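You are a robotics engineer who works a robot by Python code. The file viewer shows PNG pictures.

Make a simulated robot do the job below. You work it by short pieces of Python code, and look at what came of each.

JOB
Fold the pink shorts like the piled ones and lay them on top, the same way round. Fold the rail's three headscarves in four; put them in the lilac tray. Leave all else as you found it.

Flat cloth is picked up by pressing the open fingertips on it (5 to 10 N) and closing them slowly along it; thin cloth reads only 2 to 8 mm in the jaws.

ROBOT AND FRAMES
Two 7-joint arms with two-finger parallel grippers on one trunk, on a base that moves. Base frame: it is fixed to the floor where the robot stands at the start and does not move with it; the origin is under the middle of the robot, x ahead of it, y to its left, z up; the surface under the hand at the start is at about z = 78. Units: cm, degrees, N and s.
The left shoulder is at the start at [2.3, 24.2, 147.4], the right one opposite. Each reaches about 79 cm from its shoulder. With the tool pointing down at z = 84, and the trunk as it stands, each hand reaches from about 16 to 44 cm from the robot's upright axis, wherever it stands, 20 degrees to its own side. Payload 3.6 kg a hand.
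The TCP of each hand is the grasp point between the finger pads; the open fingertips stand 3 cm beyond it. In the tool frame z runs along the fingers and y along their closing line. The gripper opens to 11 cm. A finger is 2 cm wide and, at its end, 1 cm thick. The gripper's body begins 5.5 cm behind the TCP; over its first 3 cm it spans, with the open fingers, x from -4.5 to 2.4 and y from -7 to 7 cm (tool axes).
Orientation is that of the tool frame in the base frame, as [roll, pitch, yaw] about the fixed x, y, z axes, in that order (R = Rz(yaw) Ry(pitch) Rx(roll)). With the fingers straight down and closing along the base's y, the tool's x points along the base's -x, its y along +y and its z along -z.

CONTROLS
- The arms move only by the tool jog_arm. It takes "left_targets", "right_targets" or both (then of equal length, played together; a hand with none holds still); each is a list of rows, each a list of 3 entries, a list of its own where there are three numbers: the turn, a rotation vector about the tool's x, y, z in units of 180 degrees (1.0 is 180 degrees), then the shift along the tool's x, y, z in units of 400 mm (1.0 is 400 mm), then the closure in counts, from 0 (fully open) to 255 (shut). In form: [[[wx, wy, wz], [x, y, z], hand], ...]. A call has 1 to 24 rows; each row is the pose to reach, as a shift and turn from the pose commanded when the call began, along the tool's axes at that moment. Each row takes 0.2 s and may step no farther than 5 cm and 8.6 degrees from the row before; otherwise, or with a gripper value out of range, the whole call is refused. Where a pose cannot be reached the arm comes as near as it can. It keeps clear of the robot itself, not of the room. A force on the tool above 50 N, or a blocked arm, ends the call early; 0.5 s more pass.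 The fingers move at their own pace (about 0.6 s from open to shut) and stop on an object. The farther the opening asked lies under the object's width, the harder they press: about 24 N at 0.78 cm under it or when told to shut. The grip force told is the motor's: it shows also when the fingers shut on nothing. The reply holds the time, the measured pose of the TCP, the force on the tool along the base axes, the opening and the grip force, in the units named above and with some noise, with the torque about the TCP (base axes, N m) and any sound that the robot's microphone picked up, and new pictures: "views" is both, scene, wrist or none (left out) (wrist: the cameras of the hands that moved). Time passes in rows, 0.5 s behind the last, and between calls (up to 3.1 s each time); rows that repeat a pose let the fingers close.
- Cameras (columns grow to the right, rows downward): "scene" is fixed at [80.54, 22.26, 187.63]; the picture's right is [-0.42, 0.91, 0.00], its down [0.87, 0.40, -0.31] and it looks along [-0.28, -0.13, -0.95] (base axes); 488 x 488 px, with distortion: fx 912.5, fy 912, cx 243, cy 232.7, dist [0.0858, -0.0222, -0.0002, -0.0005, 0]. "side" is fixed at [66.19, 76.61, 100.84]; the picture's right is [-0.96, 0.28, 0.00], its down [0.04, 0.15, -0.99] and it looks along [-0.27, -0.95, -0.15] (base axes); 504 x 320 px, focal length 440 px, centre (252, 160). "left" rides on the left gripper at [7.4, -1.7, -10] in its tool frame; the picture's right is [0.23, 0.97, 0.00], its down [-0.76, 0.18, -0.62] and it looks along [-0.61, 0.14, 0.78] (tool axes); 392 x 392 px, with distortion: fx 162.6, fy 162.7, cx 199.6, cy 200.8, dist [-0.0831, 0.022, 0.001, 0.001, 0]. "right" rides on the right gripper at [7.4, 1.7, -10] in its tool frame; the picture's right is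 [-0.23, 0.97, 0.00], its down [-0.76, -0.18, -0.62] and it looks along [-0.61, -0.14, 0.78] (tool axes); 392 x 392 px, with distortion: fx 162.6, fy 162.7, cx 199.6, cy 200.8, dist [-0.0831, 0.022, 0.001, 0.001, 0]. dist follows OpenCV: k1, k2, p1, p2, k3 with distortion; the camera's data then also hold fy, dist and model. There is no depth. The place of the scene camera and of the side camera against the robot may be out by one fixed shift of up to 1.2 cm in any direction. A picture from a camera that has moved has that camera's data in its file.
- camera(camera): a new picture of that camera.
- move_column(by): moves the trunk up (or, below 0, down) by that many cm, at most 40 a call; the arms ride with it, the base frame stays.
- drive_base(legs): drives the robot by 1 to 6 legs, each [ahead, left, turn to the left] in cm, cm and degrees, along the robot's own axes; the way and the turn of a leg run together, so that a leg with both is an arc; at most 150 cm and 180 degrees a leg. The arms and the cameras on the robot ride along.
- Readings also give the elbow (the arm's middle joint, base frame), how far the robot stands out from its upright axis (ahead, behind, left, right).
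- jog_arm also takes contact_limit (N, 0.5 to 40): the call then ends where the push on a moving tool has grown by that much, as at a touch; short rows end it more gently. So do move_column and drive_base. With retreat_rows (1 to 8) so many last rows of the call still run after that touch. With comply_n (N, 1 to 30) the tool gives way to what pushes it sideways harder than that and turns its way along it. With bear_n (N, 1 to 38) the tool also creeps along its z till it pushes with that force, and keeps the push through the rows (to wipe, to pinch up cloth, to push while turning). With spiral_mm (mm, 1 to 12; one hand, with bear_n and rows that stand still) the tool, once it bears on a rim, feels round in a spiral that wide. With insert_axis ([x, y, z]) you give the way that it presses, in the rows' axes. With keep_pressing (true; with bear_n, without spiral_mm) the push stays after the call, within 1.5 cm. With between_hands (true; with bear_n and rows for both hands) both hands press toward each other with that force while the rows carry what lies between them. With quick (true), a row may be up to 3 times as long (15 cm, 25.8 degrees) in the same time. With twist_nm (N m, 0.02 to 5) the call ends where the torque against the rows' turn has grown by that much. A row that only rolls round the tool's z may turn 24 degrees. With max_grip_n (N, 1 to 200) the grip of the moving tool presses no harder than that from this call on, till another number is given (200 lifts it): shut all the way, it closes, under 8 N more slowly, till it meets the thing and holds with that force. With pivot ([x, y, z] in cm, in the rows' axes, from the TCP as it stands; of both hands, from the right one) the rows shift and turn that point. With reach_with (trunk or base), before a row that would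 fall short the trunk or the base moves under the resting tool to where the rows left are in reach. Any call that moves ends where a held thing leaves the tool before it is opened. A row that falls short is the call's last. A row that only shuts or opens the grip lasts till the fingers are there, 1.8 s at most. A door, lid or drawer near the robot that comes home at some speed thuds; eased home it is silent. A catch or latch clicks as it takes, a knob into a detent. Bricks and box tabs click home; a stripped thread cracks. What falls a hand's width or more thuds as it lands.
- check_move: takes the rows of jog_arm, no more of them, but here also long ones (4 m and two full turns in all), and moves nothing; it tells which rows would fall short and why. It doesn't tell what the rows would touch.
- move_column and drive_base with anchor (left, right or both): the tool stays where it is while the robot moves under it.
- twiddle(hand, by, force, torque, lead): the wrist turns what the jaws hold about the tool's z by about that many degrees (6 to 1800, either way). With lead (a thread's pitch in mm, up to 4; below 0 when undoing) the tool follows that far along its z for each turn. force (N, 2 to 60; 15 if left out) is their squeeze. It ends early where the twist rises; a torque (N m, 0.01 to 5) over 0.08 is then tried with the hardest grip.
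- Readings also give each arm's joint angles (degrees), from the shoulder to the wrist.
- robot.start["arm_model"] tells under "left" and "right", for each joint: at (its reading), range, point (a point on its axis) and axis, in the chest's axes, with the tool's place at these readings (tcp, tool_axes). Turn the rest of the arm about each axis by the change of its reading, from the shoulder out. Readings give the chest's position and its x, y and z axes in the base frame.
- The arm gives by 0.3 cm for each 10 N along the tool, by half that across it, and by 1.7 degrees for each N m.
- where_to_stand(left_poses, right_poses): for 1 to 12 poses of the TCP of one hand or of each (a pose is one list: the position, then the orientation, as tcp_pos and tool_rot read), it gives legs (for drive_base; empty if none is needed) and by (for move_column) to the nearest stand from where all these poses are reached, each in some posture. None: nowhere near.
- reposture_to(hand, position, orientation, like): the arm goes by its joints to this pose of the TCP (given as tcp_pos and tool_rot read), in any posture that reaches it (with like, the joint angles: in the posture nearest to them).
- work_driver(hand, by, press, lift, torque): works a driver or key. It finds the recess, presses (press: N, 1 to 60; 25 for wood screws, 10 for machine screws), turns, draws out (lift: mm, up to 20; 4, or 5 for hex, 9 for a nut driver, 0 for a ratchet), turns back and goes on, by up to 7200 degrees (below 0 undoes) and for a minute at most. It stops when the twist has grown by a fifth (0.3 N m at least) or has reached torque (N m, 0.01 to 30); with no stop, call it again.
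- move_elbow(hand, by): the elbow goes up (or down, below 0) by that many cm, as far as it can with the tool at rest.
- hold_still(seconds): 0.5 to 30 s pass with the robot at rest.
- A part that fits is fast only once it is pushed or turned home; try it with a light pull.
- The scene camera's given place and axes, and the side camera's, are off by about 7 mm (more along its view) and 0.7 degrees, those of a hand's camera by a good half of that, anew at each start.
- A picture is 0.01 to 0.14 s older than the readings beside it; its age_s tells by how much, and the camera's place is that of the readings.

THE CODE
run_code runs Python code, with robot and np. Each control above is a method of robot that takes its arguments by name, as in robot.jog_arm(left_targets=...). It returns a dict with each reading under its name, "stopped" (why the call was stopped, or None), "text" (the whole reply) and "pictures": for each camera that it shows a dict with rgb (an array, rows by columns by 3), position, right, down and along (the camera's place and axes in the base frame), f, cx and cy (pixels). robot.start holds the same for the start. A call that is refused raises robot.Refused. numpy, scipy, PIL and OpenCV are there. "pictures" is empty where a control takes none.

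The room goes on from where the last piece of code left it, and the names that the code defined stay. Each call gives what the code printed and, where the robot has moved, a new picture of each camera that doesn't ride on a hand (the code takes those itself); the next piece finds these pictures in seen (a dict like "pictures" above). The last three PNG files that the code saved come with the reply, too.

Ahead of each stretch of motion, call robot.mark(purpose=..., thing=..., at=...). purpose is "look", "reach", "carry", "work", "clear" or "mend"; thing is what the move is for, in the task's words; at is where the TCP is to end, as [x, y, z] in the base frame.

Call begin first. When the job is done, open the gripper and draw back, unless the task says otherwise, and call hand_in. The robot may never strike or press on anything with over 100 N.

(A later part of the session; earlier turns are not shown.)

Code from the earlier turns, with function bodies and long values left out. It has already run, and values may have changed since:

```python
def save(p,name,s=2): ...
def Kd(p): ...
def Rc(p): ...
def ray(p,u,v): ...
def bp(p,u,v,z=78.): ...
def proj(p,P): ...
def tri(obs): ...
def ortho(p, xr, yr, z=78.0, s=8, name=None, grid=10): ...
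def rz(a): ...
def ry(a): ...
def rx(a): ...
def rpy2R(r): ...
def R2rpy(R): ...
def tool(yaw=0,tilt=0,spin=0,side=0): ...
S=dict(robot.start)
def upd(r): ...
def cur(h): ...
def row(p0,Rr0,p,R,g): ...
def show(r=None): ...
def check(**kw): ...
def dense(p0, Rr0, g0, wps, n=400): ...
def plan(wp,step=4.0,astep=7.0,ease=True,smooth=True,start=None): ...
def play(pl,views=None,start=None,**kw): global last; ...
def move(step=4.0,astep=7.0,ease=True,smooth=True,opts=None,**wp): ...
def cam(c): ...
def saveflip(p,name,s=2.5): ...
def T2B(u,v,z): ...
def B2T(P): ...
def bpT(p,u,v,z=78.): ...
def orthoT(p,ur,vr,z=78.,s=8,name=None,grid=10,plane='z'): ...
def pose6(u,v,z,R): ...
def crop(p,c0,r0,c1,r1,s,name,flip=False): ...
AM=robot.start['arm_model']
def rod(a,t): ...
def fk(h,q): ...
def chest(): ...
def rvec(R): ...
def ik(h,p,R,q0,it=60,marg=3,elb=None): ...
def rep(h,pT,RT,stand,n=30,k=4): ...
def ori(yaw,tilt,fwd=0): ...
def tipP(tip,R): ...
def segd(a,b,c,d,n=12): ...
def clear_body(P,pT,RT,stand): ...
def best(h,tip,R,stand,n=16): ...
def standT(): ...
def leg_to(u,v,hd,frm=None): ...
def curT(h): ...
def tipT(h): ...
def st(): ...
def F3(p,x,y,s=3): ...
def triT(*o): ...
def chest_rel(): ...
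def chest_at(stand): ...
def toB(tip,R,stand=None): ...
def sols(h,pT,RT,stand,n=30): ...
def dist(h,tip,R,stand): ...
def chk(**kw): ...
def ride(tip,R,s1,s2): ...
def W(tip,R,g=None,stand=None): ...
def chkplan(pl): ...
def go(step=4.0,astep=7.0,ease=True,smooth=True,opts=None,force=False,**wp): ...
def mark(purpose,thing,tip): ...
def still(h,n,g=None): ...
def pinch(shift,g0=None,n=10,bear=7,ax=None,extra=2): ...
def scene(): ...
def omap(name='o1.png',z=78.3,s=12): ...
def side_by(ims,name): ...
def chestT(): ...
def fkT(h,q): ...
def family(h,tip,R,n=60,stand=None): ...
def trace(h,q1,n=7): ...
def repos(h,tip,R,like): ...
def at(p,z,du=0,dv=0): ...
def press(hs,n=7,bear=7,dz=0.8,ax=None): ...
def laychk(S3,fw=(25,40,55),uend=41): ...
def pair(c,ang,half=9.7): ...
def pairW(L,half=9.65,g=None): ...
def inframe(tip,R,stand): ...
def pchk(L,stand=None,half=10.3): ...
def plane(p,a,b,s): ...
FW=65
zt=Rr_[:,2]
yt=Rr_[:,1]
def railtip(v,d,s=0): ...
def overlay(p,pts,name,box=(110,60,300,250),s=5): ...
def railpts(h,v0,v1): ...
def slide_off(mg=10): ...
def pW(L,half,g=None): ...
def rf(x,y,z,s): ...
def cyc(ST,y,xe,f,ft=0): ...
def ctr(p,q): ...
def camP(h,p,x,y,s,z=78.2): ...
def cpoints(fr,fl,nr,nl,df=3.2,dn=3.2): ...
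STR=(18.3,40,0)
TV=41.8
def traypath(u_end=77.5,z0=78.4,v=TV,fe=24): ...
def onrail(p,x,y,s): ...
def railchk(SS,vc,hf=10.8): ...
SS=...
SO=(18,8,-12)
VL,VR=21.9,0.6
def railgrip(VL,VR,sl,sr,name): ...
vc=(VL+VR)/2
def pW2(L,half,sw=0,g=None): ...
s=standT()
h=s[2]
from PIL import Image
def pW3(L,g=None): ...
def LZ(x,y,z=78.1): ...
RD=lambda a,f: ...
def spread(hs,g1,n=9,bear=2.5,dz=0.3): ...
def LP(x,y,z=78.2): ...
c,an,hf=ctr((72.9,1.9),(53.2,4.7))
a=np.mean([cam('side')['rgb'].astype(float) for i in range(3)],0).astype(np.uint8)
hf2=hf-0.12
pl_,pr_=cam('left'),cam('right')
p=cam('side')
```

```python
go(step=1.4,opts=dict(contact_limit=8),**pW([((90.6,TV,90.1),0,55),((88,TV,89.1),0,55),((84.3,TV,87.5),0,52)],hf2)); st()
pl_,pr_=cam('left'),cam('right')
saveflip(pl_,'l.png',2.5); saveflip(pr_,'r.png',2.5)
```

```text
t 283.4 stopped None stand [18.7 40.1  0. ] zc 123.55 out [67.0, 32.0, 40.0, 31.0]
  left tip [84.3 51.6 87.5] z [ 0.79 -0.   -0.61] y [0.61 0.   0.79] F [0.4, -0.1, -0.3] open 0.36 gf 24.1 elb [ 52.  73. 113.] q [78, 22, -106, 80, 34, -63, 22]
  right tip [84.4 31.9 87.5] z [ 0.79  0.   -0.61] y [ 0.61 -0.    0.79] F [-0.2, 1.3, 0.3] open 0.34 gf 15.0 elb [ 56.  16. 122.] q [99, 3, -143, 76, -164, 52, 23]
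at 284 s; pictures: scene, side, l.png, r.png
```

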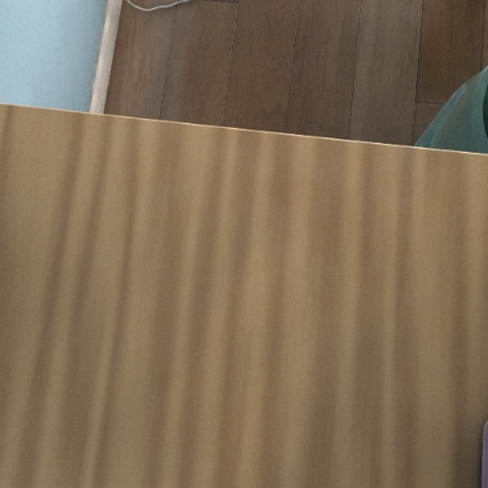

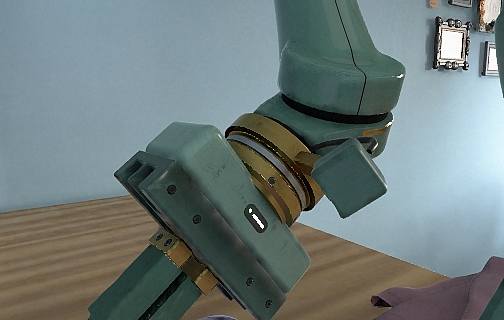

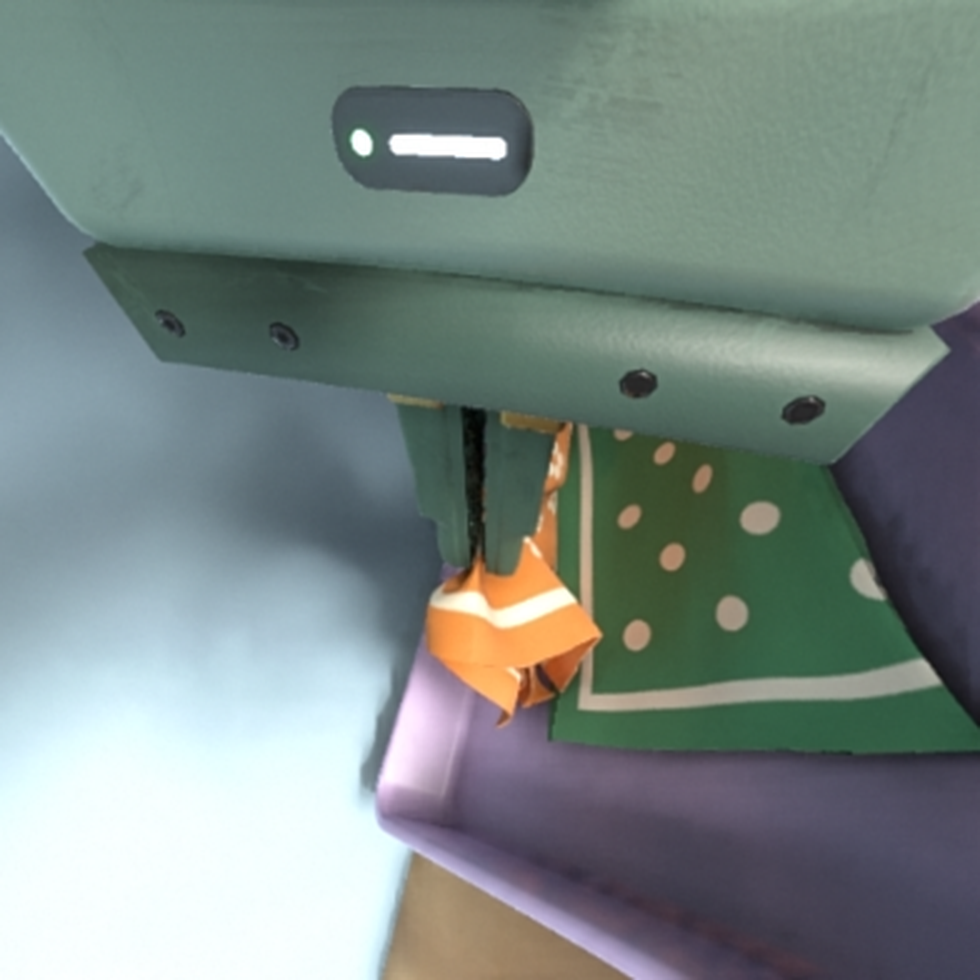

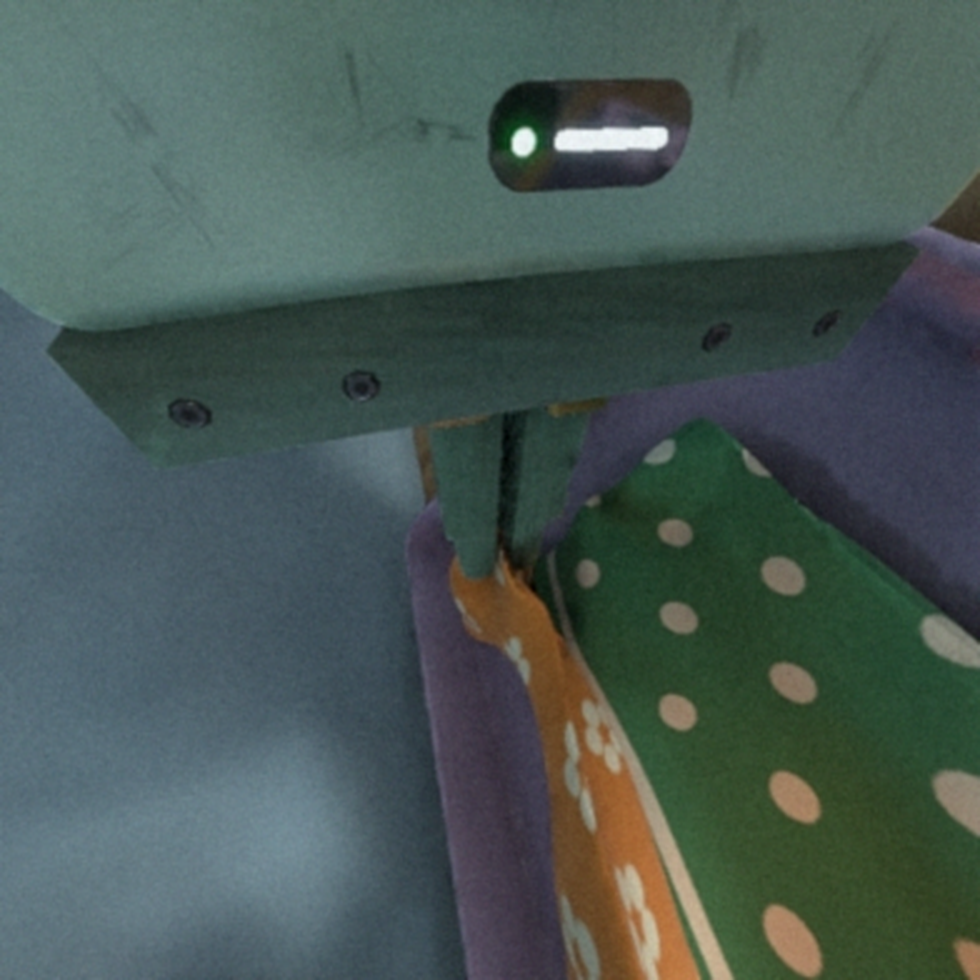

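```python
go(step=1.4,opts=dict(contact_limit=6),**pW([((80.3,TV,84.4),0,36),((77.3,TV,81.3),0,24)],hf2)); st()
pl_,pr_=cam('left'),cam('right')
saveflip(pl_,'l.png',2.5); saveflip(pr_,'r.png',2.5)
```

```text
t 287.9 stopped None stand [18.7 40.1  0. ] zc 123.41 out [61.0, 32.0, 40.0, 35.0]
  left tip [77.3 51.6 81.3] z [ 0.41 -0.   -0.91] y [ 0.91 -0.    0.41] F [0.4, 0.3, 0.2] open 0.36 gf 23.7 elb [ 53.  73. 114.] q [80, 20, -106, 76, 72, -65, 0]
  right tip [77.2 32.1 81.3] z [ 0.41 -0.   -0.91] y [0.91 0.   0.41] F [0.1, 0.7, 0.7] open 0.34 gf 15.5 elb [ 55.  13. 119.] q [92, 9, -128, 73, -127, 52, -20]
at 288 s; pictures: scene, side, l.png, r.png
```

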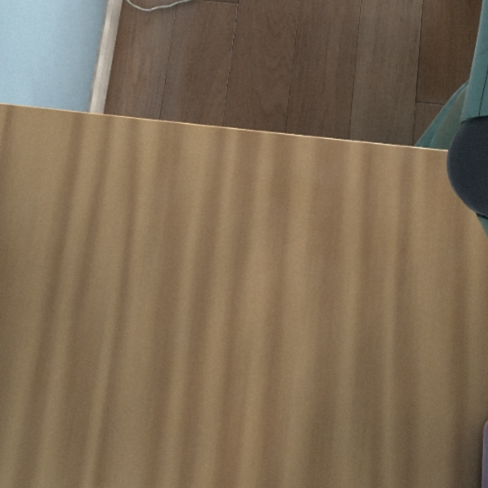

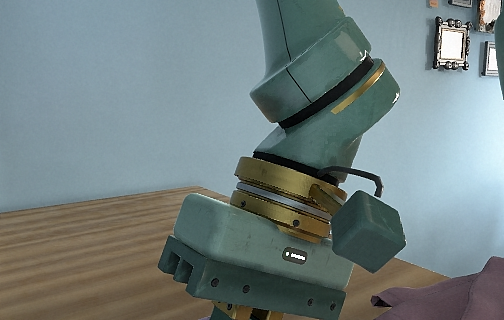

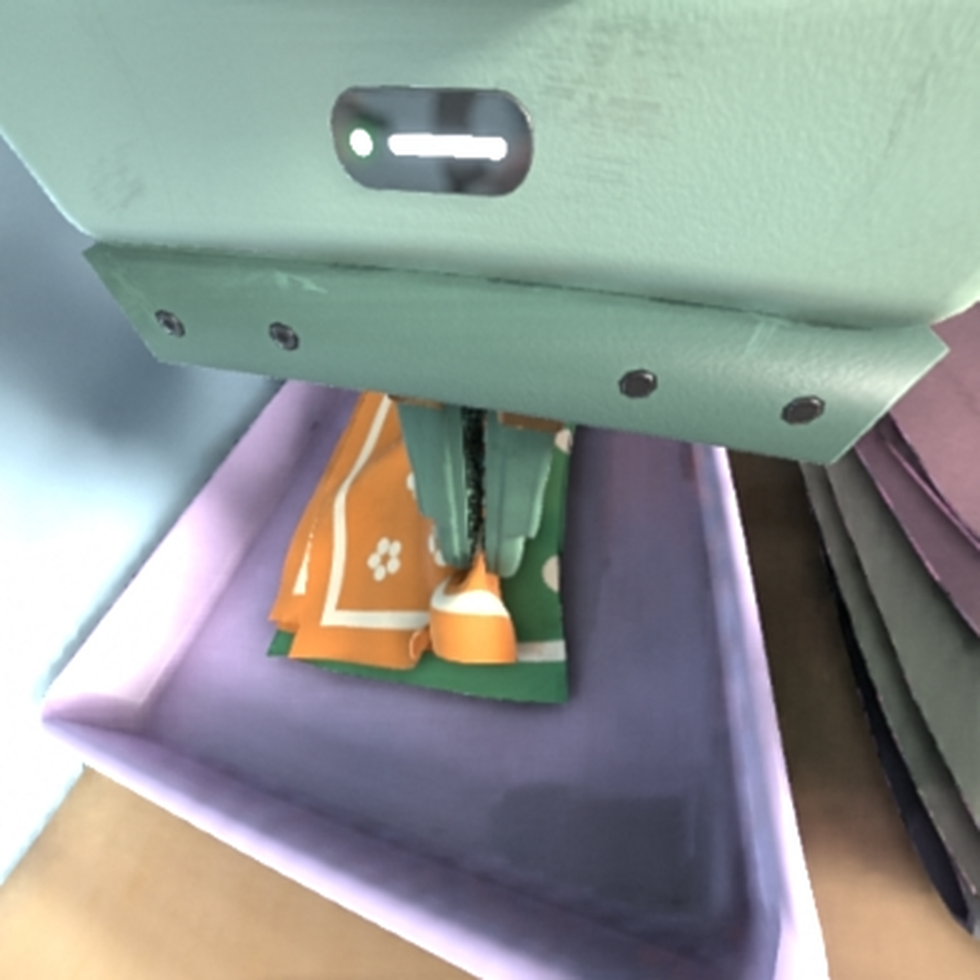

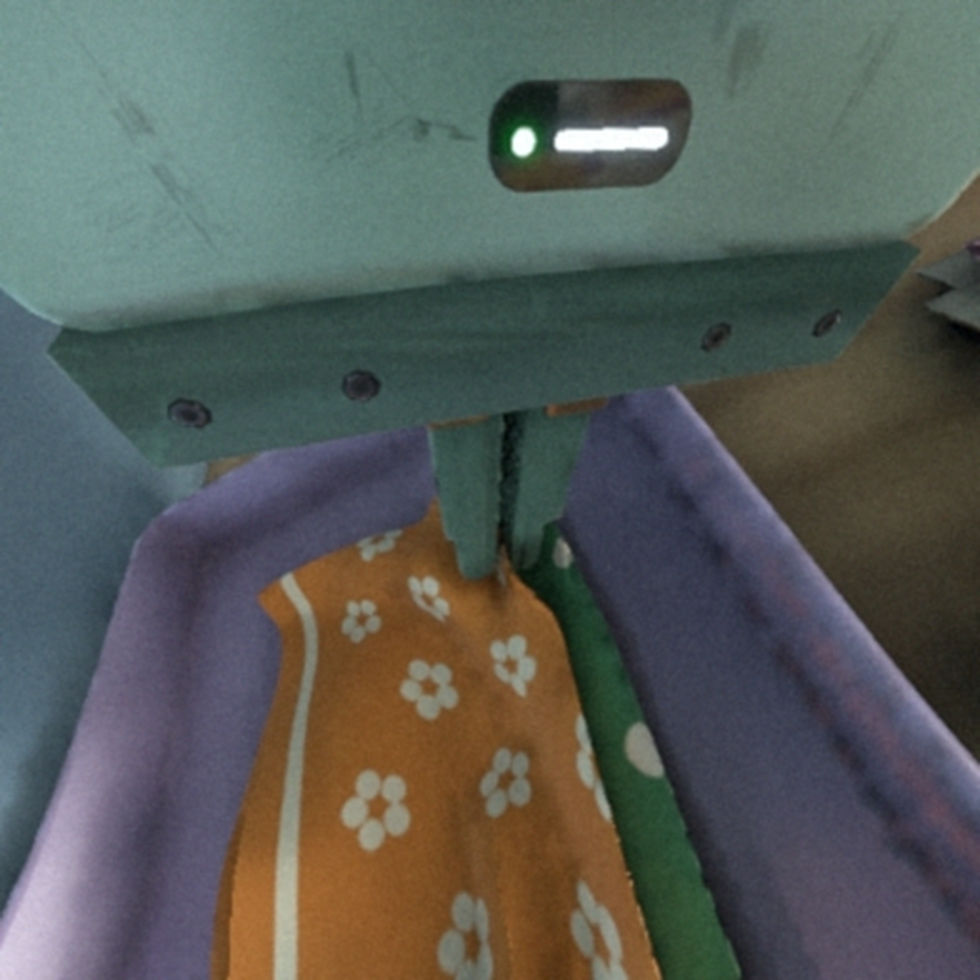

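```python
go(step=1.0,opts=dict(contact_limit=6),**pW([((76.3,TV,81.1),0,21)],hf2))
mark('clear','orange headscarf',(74,TV,97))
go(step=0.5,**pW([((76.2,TV,81.3),0,21)],hf2,195))
go(step=2.5,**pW([((75.0,TV,83.0),0,20),((74,TV,87),0,21),((74,TV,97),0,25)],hf2,190)); st()
pl_,pr_=cam('left'),cam('right')
saveflip(pl_,'l.png',2.5); saveflip(pr_,'r.png',2.5)
```

```text
t 291.6 stopped None stand [18.7 40.1  0. ] zc 123.48 out [58.0, 32.0, 44.0, 38.0]
  left tip [74.  51.6 97. ] z [ 0.42  0.   -0.91] y [0.91 0.   0.42] F [0.0, 0.3, 0.1] open 2.86 gf 0.2 elb [ 53.  77. 123.] q [98, 29, -103, 100, 88, -84, 12]
  right tip [74. 32. 97.] z [ 0.42  0.   -0.91] y [0.91 0.   0.42] F [-0.2, 0.7, 0.2] open 2.83 gf 0.1 elb [ 54.   9. 131.] q [114, 18, -124, 98, -122, 64, -21]
at 292 s; pictures: scene, side, l.png, r.png
```

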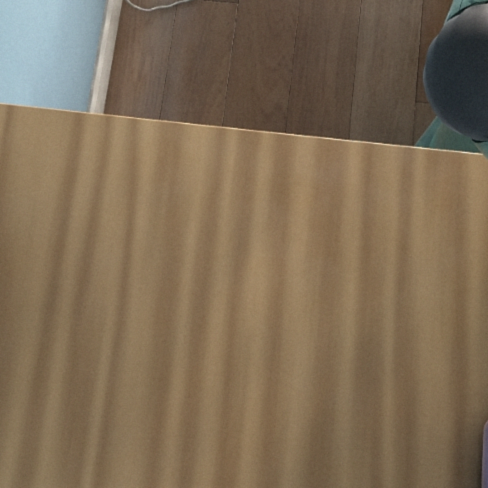

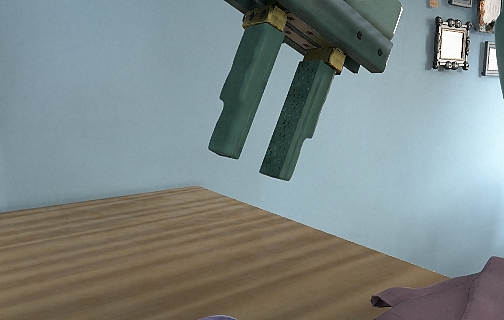

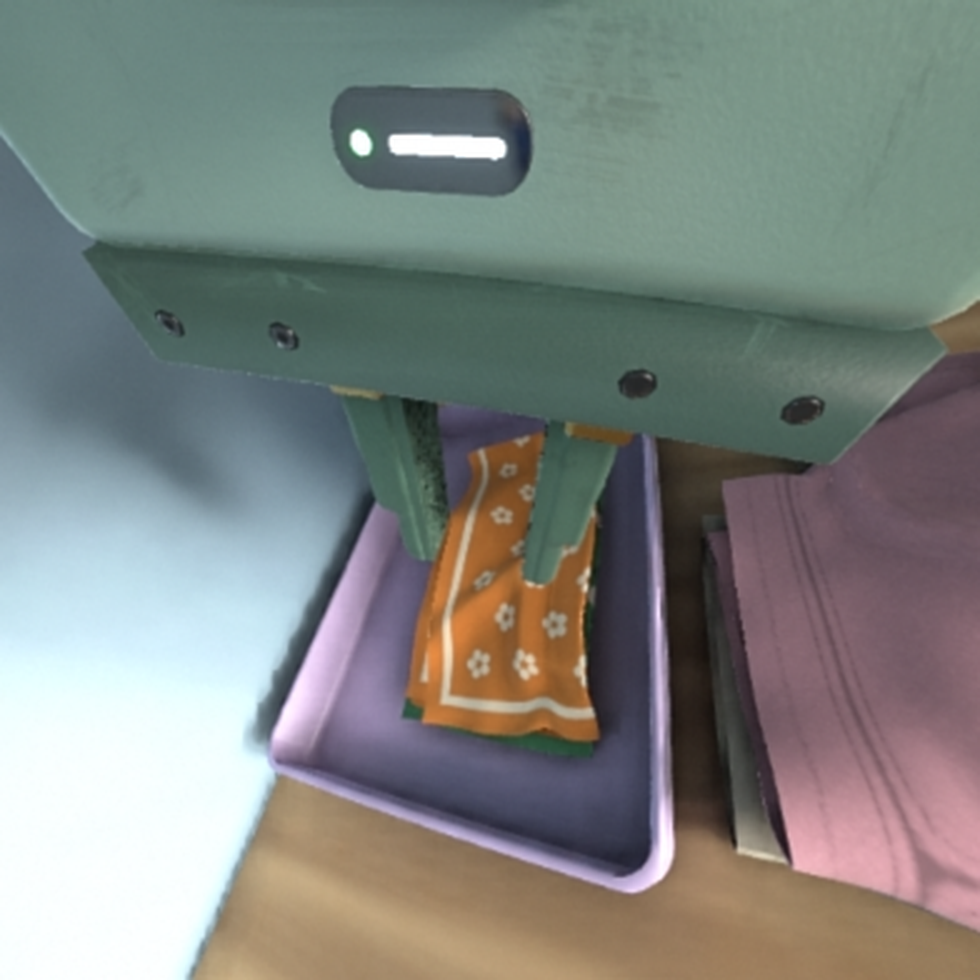

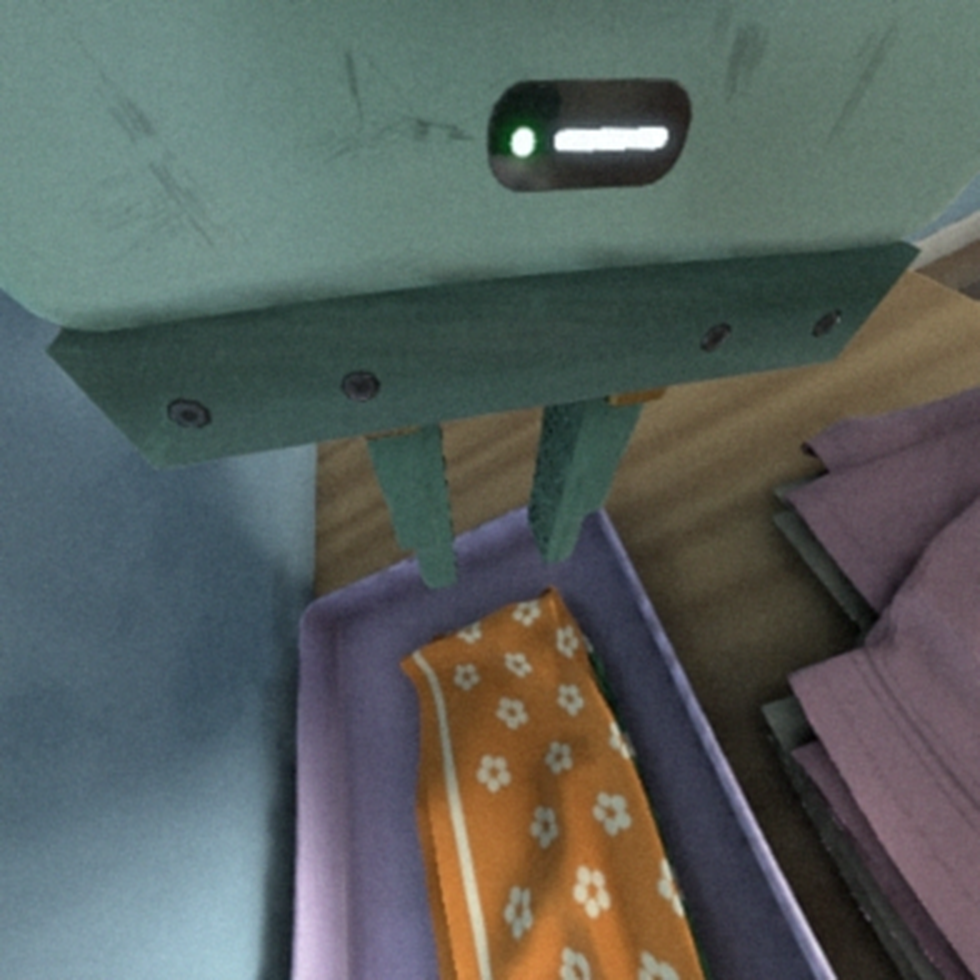

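```python
print(SS,SO,VL,VR,vc,zt,yt,FW)
for S_ in [(19,3,-17),(19,0,-17),(19,-2,-15),(18.5,-4,-12)]:
    print(S_,railchk(S_,-21))
```

```text
(18, 9, -14) (18, 8, -12) 21.9 0.6 11.25 [ 0.90630779  0.         -0.42261826] [4.22618262e-01 2.22044605e-16 9.06307787e-01] 65
(19, 3, -17) every row is in reach
(19, 0, -17) every row is in reach
(19, -2, -15) every row is in reach
(18.5, -4, -12) every row is in reach
at 292 s; pictures: scene, side
```

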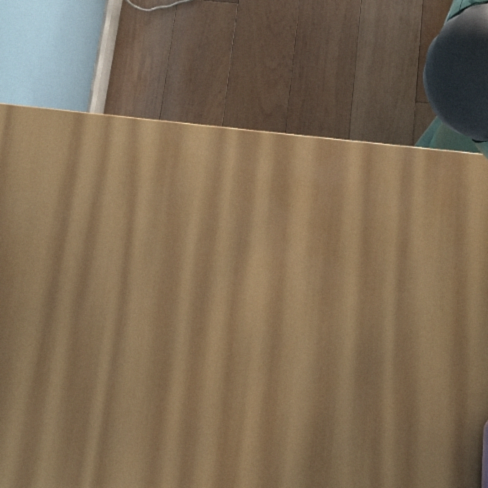

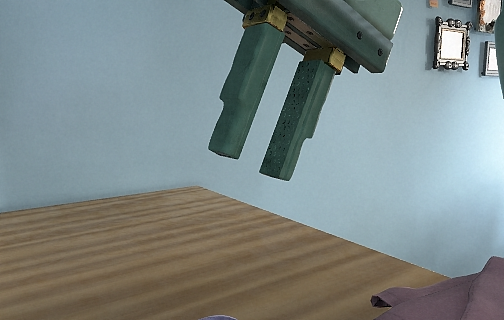

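```python
SB=(19,3,-17); vc=-21
mark('reach','blue headscarf',tuple(railtip(vc,0.9,0.5)))
l,r_=pair((76,vc,133),0,10.8)
go(step=4.5,astep=7,left=[W(l,ori(-90,0,52),150,SB)],right=[W(r_,ori(-90,0,52),150,SB)]); st()
s0=standT(); e=B2T(np.array(S['right_elbow']))
rel=rz(-s0[2])@(e-np.array([s0[0],s0[1],0])); print('elbow after drive',rz(SB[2])@rel+np.array([SB[0],SB[1],0]))
```

```text
t 294.7 stopped None stand [18.7 40.1  0. ] zc 123.53 out [67.0, 32.0, 31.0, 47.0]
  left tip [ 77.1  44.2 133. ] z [ 0.75  0.23 -0.62] y [0.59 0.18 0.79] F [-0.3, 0.4, -0.1] open 4.45 gf 0.0 elb [ 49.  65. 142.] q [134, 7, -97, 79, 112, -112, 32]
  right tip [ 83.2  23.7 133.1] z [ 0.75  0.23 -0.62] y [0.59 0.18 0.79] F [0.1, 0.7, 0.1] open 4.54 gf 0.1 elb [ 45.   0. 141.] q [140, 35, -113, 84, -100, 62, -71]
elbow after drive [ 32.34451518 -42.60049248 141.21      ]
at 295 s; pictures: scene, side
```

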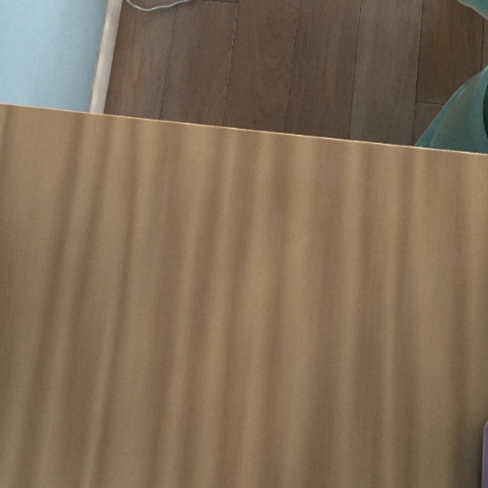

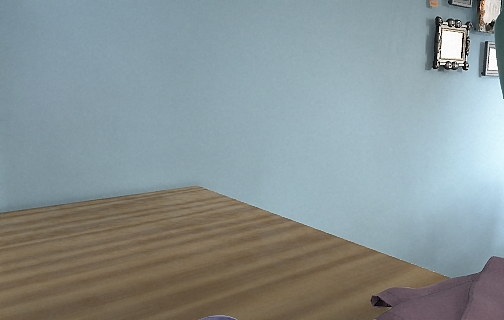

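```python
p_,R_,P_=fkT('right',np.array(S['right_joint angles'])); print(np.round(P_,1), p_)
print(AM['right'] if isinstance(AM,dict) else AM)
```

```text
[[ 24.2  22.7 123.3]
 [ 24.3  15.9 123.3]
 [ 29.9  10.6 128.7]
 [ 44.8   0.5 141.3]
 [ 52.8   5.1 144.1]
 [ 66.6  18.7 146.6]
 [ 70.8  20.  143.3]] [ 80.95003698  23.03782353 134.95533222]
{'at': [60.3, 15.42, -114.05, 68.69, -126.91, 60.88, -129.54], 'range': [[-66.0, 170.0], [-23.0, 147.0], [-147.0, 147.0], [2.0, 144.0], [-164.0, 164.0], [-164.0, 164.0], [-172.0, 172.0]], 'point': [[1.95, -17.37, 0.03], [1.95, -24.17, 0.02], [9.79, -26.66, -4.44], [28.11, -29.9, -16.25], [33.25, -24.89, -22.72], [39.38, -10.72, -34.77], [39.4, -10.73, -40.27]], 'axis': [[0.0, -1.0, 0.0], [-0.4951, 0.0, -0.8688], [0.8375, -0.2659, -0.4773], [0.5463, 0.3929, 0.7397], [0.3129, 0.7235, -0.6153], [-0.6656, 0.5505, -0.504], [0.0039, -0.0021, -1.0]], 'slides': [False, False, False, False, False, False, False], 'tcp': [39.46, -10.76, -53.77], 'tool_axes': [[-1.0, 0.0005, -0.0039], [0.0005, 1.0, -0.0021], [0.0039, -0.0021, -1.0]]}
at 295 s; pictures: none, as the robot has not moved
```

```python
def swiv(P):
    s_,e_,w_=P[1],P[3],P[5]; a=(w_-s_)/np.linalg.norm(w_-s_); up=np.array([0,0,1.]); up=up-a*(up@a); up/=np.linalg.norm(up); out=np.cross(a,up); d=e_-s_
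    return np.degrees(np.arctan2(d@out,d@up))
print('now',swiv(P_))
poses=[((76,vc,133),0,52),(tuple(railtip(vc,0.9,0.5)),0,65),((82,vc,133),0,60),((71,vc,142),0,50),((66,vc,140),0,43)]
for S_ in [(19,3,-17),(19,9,-10),(19,12,-14),(19,11,-18)]:
    print(S_,railchk(S_,vc))
    for c_,a_,f_ in poses[::1]:
        l,r_=pair(c_,a_,10.8); o=family('right',r_,rz(a_)@ori(-90,0,f_),n=14,stand=np.array(S_,float))
        print('   ',np.round(c_),[(int(swiv(x[1])),int(x[1][3][1])) for x in o if x[1][3][2]>115])
```

```text
now 69.35478852547223
(19, 3, -17) every row is in reach
    [ 76 -21 133] [(-161, -23), (159, -35), (159, -35), (-156, -22), (151, -37), (99, -44), (91, -44), (74, -43), (74, -43)]
    [ 90. -21. 128.] [(-170, -25), (-166, -24), (134, -35), (113, -37), (111, -38), (91, -38), (45, -34)]
    [ 82 -21 133] [(173, -30), (171, -30), (171, -30), (-159, -22), (143, -37), (124, -40), (111, -42), (110, -42)]
    [ 71 -21 142] [(108, -43), (103, -43), (89, -43), (88, -42), (88, -42)]
    [ 66 -21 140] [(119, -43), (111, -44), (64, -41), (64, -41)]
(19, 9, -10) left hand would fall short: row 3 (row 3: joint 2 at its end (1 is at the shoulder); short by 1.1 cm and 0.0 degrees; another posture of the arm reaches the last pose; with reach_with the robot looks for a place from which the rows are in reach)
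    [ 76 -21 133] [(-125, -12), (123, -40), (98, -41), (95, -41), (83, -40), (49, -34), (49, -34), (-42, -10), (-42, -10)]
    [ 90. -21. 128.] [(-170, -23), (-150, -18), (145, -32), (143, -32), (-127, -14), (106, -36), (70, -35), (70, -35), (70, -35), (66, -35), (56, -34), (53, -33), (45, -32), (-37, -15)]
    [ 82 -21 133] [(169, -29), (-156, -20), (-135, -14), (134, -37), (110, -39), (98, -40), (82, -39), (53, -35), (53, -35)]
    [ 71 -21 142] [(-124, -14), (-124, -14), (-120, -13), (-118, -13), (116, -40), (-114, -12), (-113, -12), (100, -40), (55, -34), (55, -34)]
    [ 66 -21 140] [(123, -41), (120, -41), (53, -33), (53, -33), (53, -33), (-39, -9)]
(19, 12, -14) left hand would fall short: row 3, 5 (row 3: joint 2 at its end (1 is at the shoulder); short by 2.1 cm and 0.0 degrees; another posture of the arm reaches the last pose; with reach_with the robot looks for a place from which the rows are in reach)
    [ 76 -21 133] [(-121, -11), (113, -38), (101, -38), (90, -38), (90, -38), (71, -36), (60, -34), (54, -33), (53, -33), (53, -33), (53, -33)]
    [ 90. -21. 128.] [(179, -23), (-159, -20), (-159, -20), (-154, -19), (139, -29), (42, -28), (-39, -15)]
    [ 82 -21 133] [(-177, -24), (-177, -24), (-175, -23), (163, -28), (149, -31), (-134, -14), (81, -35), (61, -33), (61, -33), (61, -33), (61, -33)]
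    [ 71 -21 142] [(175, -28), (131, -35), (-118, -13), (110, -37), (102, -36), (96, -36), (96, -36), (82, -35), (63, -32), (59, -32), (59, -32), (-55, -9)]
    [ 66 -21 140] [(123, -38), (-110, -11), (-110, -11), (89, -37), (83, -36), (75, -35), (67, -34), (64, -33), (55, -31), (-46, -8), (-32, -10)]
(19, 11, -18) every row is in reach
    [ 76 -21 133] [(-175, -24), (-144, -17), (-137, -15), (-133, -14), (102, -38), (65, -35), (65, -35), (-42, -11), (-41, -11)]
    [ 90. -21. 128.] [(151, -27), (137, -29), (133, -29), (127, -30), (101, -31), (84, -31), (61, -30)]
    [ 82 -21 133] [(-178, -24), (-176, -24), (-166, -22), (-147, -18), (142, -32), (114, -35), (-37, -13)]
    [ 71 -21 142] [(-175, -26), (-139, -17), (-134, -16), (-131, -15), (128, -35), (80, -35), (71, -34), (71, -34), (-48, -10), (-41, -11), (-40, -11), (-35, -12)]
    [ 66 -21 140] [(149, -34), (149, -34), (132, -37), (128, -37), (110, -38), (94, -38), (85, -37), (60, -33), (60, -33)]
at 295 s; pictures: scene, side
```

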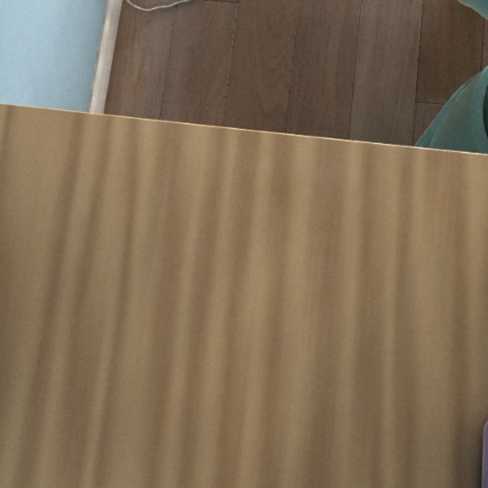

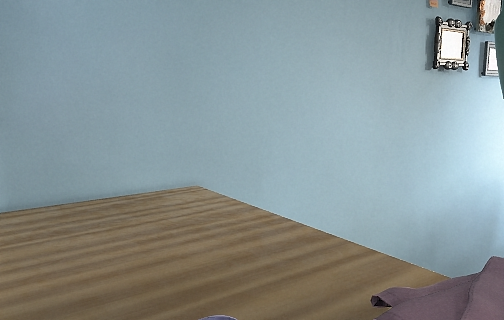

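```python
SB=(19,11,-18)
upd(robot.drive_base(legs=[leg_to(*SB)])); st()
pl_,pr_=cam('left'),cam('right')
saveflip(pl_,'l.png',2.5); saveflip(pr_,'r.png',2.5)
```

```text
t 297.5 stopped None stand [ 18.3  10.8 -18.4] zc 123.52 out [67.0, 33.0, 32.0, 47.0]
  left tip [ 75.4  -4.4 133. ] z [ 0.79 -0.02 -0.62] y [ 0.62 -0.02  0.79] F [0.1, 0.5, 0.1] open 4.45 gf 0.0 elb [ 56.  25. 142.] q [134, 7, -97, 79, 112, -112, 32]
  right tip [ 74.9 -25.7 133.1] z [ 0.79 -0.03 -0.62] y [ 0.62 -0.01  0.79] F [-0.1, 0.7, -0.3] open 4.54 gf 0.1 elb [ 31. -36. 141.] q [140, 34, -113, 84, -100, 62, -71]
at 298 s; pictures: scene, side, l.png, r.png
```

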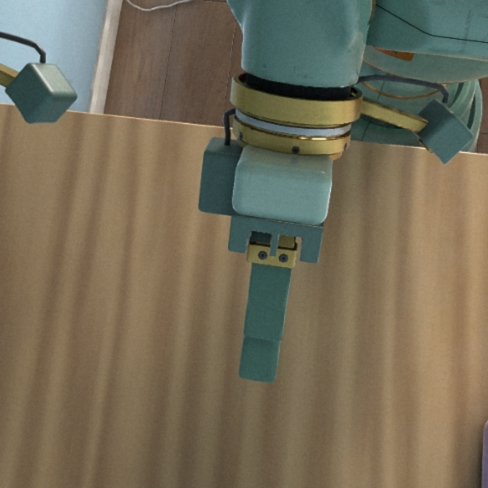

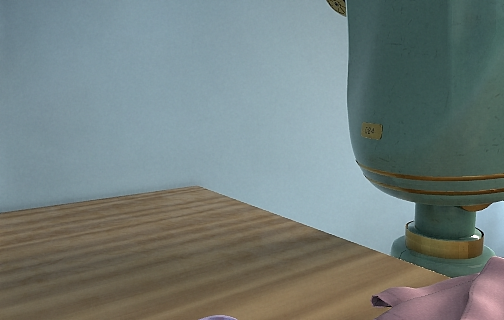

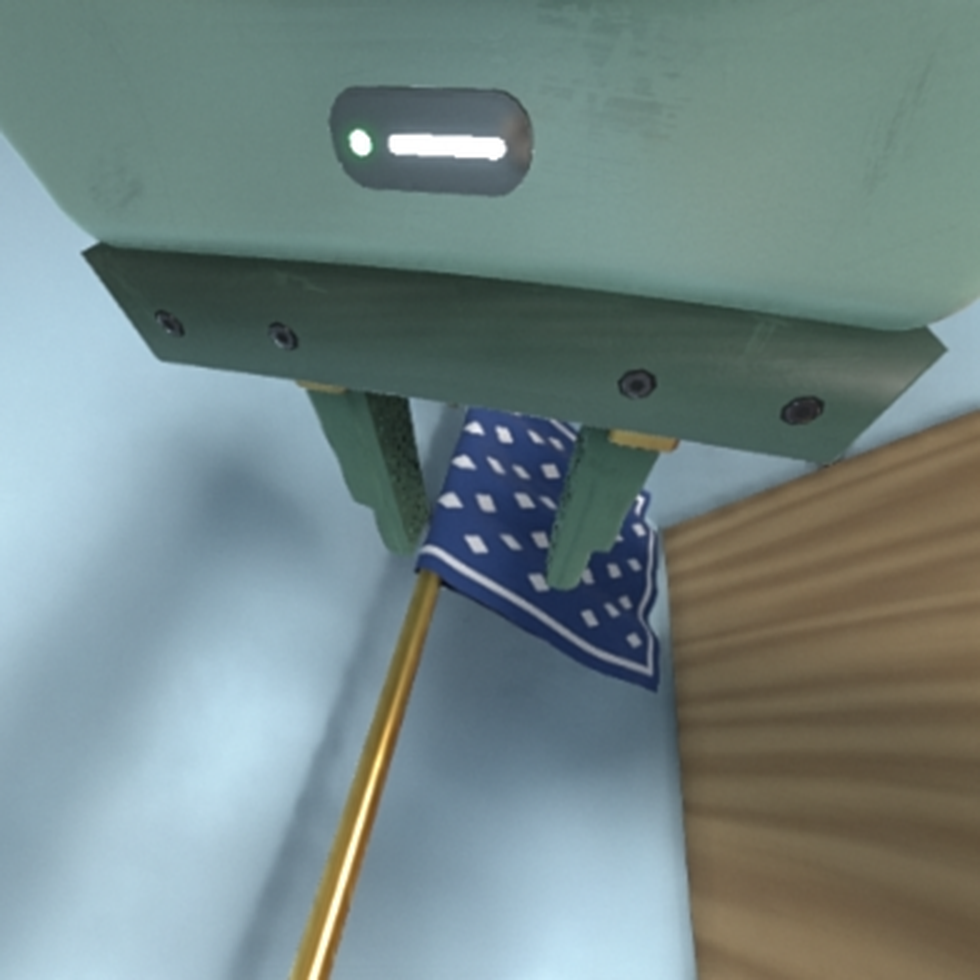

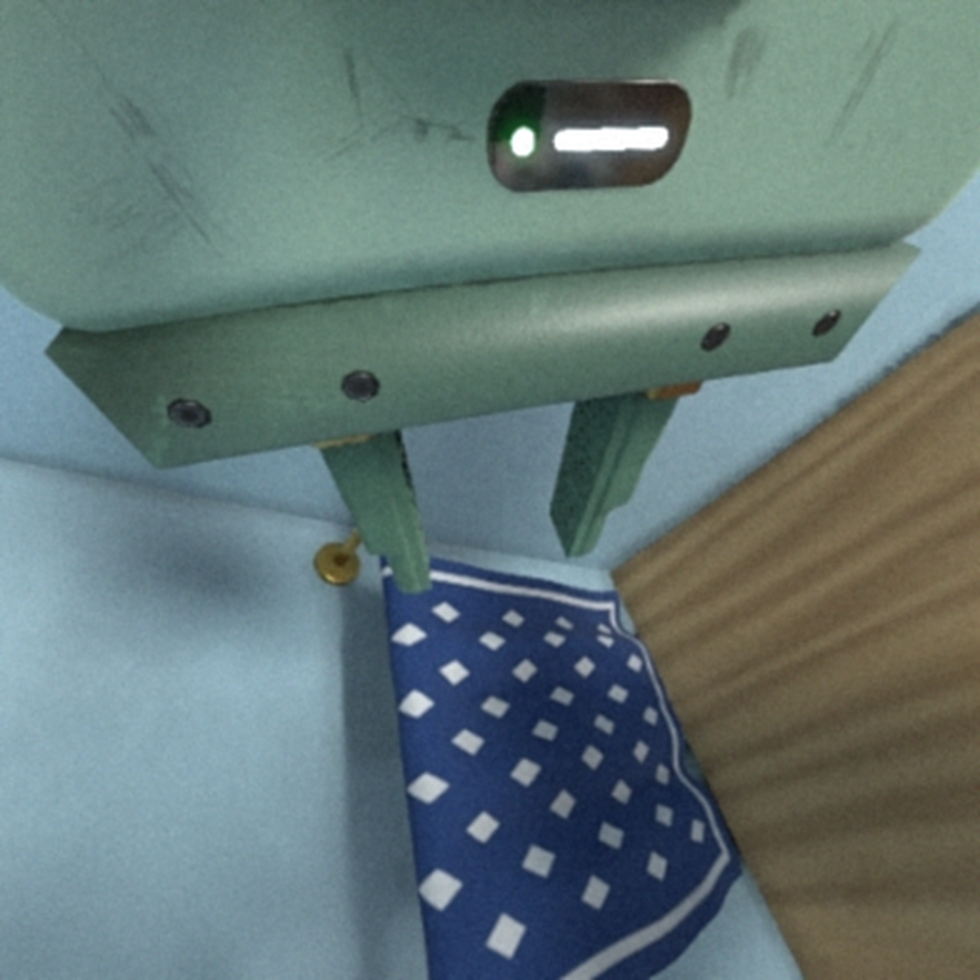

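```python
print('left edge',onrail(pl_,430,571,2.5),'white',onrail(pl_,432,550,2.5))
print('right edge',onrail(pr_,390,556,2.5),'white',onrail(pr_,392,571,2.5))
print('diamonds',[onrail(pr_,x,y,2.5)[1] for x,y in [(408,634),(415,704),(427,788),(440,889)]],[onrail(pl_,x,y,2.5)[1] for x,y in [(450,500),(463,461),(473,428)]])
overlay(pl_,railpts('left',-30,5),'l.png',box=(110,60,300,250),s=5)
overlay(pr_,railpts('right',-40,-10),'r.png',box=(110,10,300,200),s=5)
```

```text
left edge [ 89.2  -9.  128. ] white [ 89.3 -10.7 128.3]
right edge [ 89.3 -34.2 128.1] white [ 89.3 -32.9 128.1]
diamonds [np.float64(-28.0), np.float64(-23.6), np.float64(-19.2), np.float64(-14.9)] [np.float64(-15.4), np.float64(-19.8), np.float64(-24.1)]
at 298 s; pictures: l.png, r.png
```

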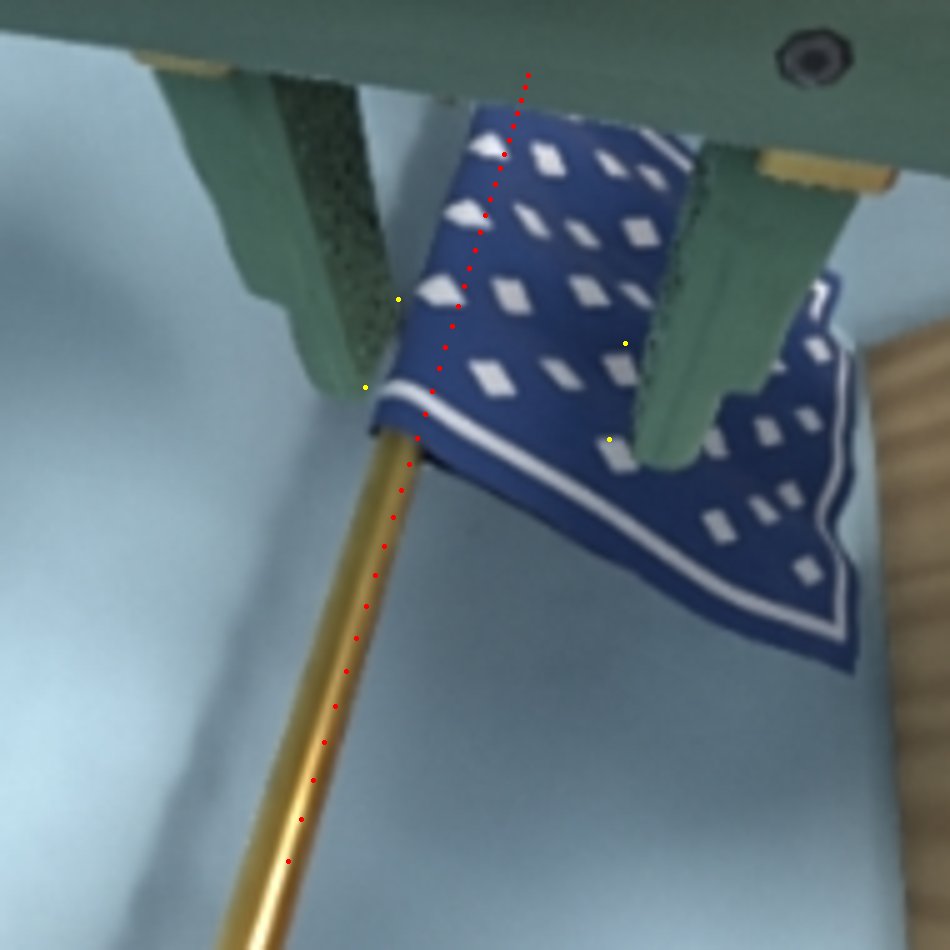

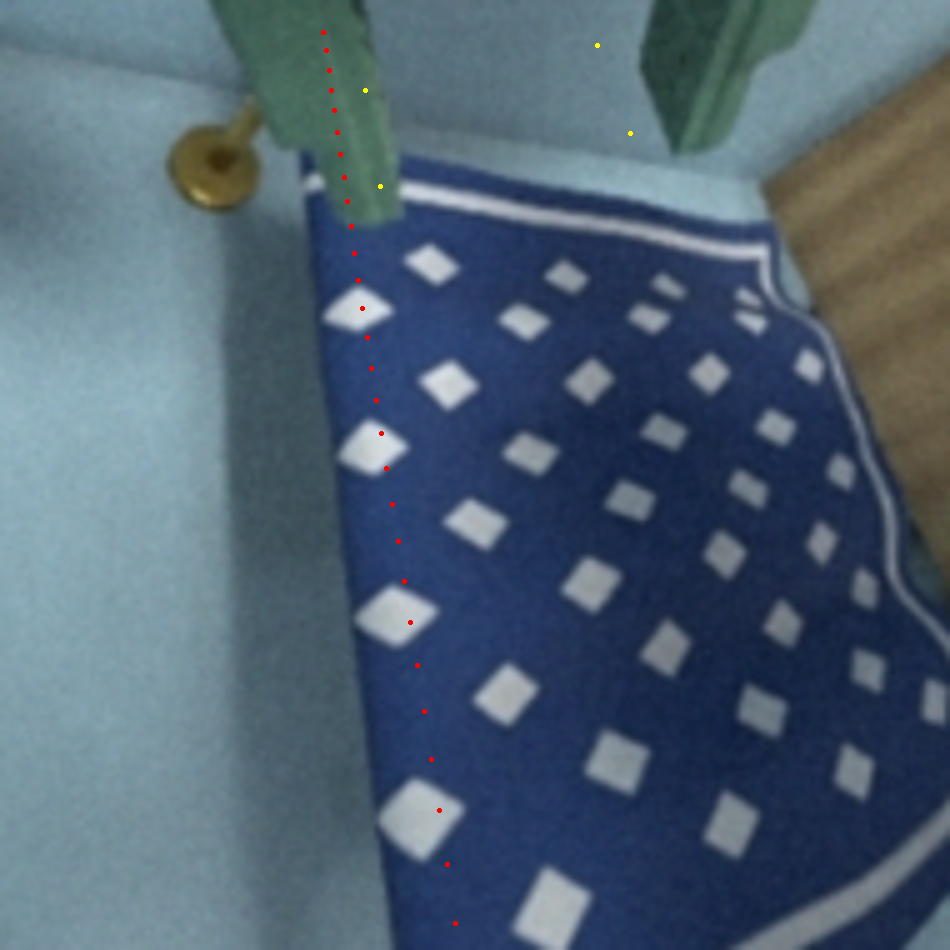

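```python
VL,VR=-11.0,-32.0; vc=(VL+VR)/2
Rr_=ori(-90,0,65)
print(railchk(tuple(standT()),vc,(VL-VR)/2))
go(step=3,left=[W(railtip(VL+0.8,-7,0.5),ori(-90,0,62)),W(railtip(VL,-3,0.5),Rr_)],right=[W(railtip(VR+0.8,-7,0.7),ori(-90,0,62)),W(railtip(VR,-3,0.7),Rr_)]); st()
pl_,pr_=cam('left'),cam('right')
overlay(pl_,railpts('left',-20,0),'l.png',box=(110,60,300,250),s=5)
overlay(pr_,railpts('right',-40,-20),'r.png',box=(110,60,300,250),s=5)
```

```text
every row is in reach
t 299.3 stopped None stand [ 18.3  10.8 -18.4] zc 123.52 out [80.0, 33.0, 30.0, 44.0]
  left tip [ 86.4 -11.  129.2] z [ 0.91 -0.   -0.42] y [ 0.42 -0.    0.91] F [0.1, 0.2, 0.1] open 4.45 gf 0.0 elb [ 56.  16. 135.] q [120, -8, -102, 49, 82, -93, 17]
  right tip [ 86.5 -32.1 129.4] z [ 0.91  0.   -0.42] y [0.42 0.   0.91] F [0.0, 0.9, 0.4] open 4.54 gf 0.0 elb [ 38. -34. 134.] q [120, 28, -105, 58, -97, 39, -82]
at 299 s; pictures: scene, side, l.png, r.png
```

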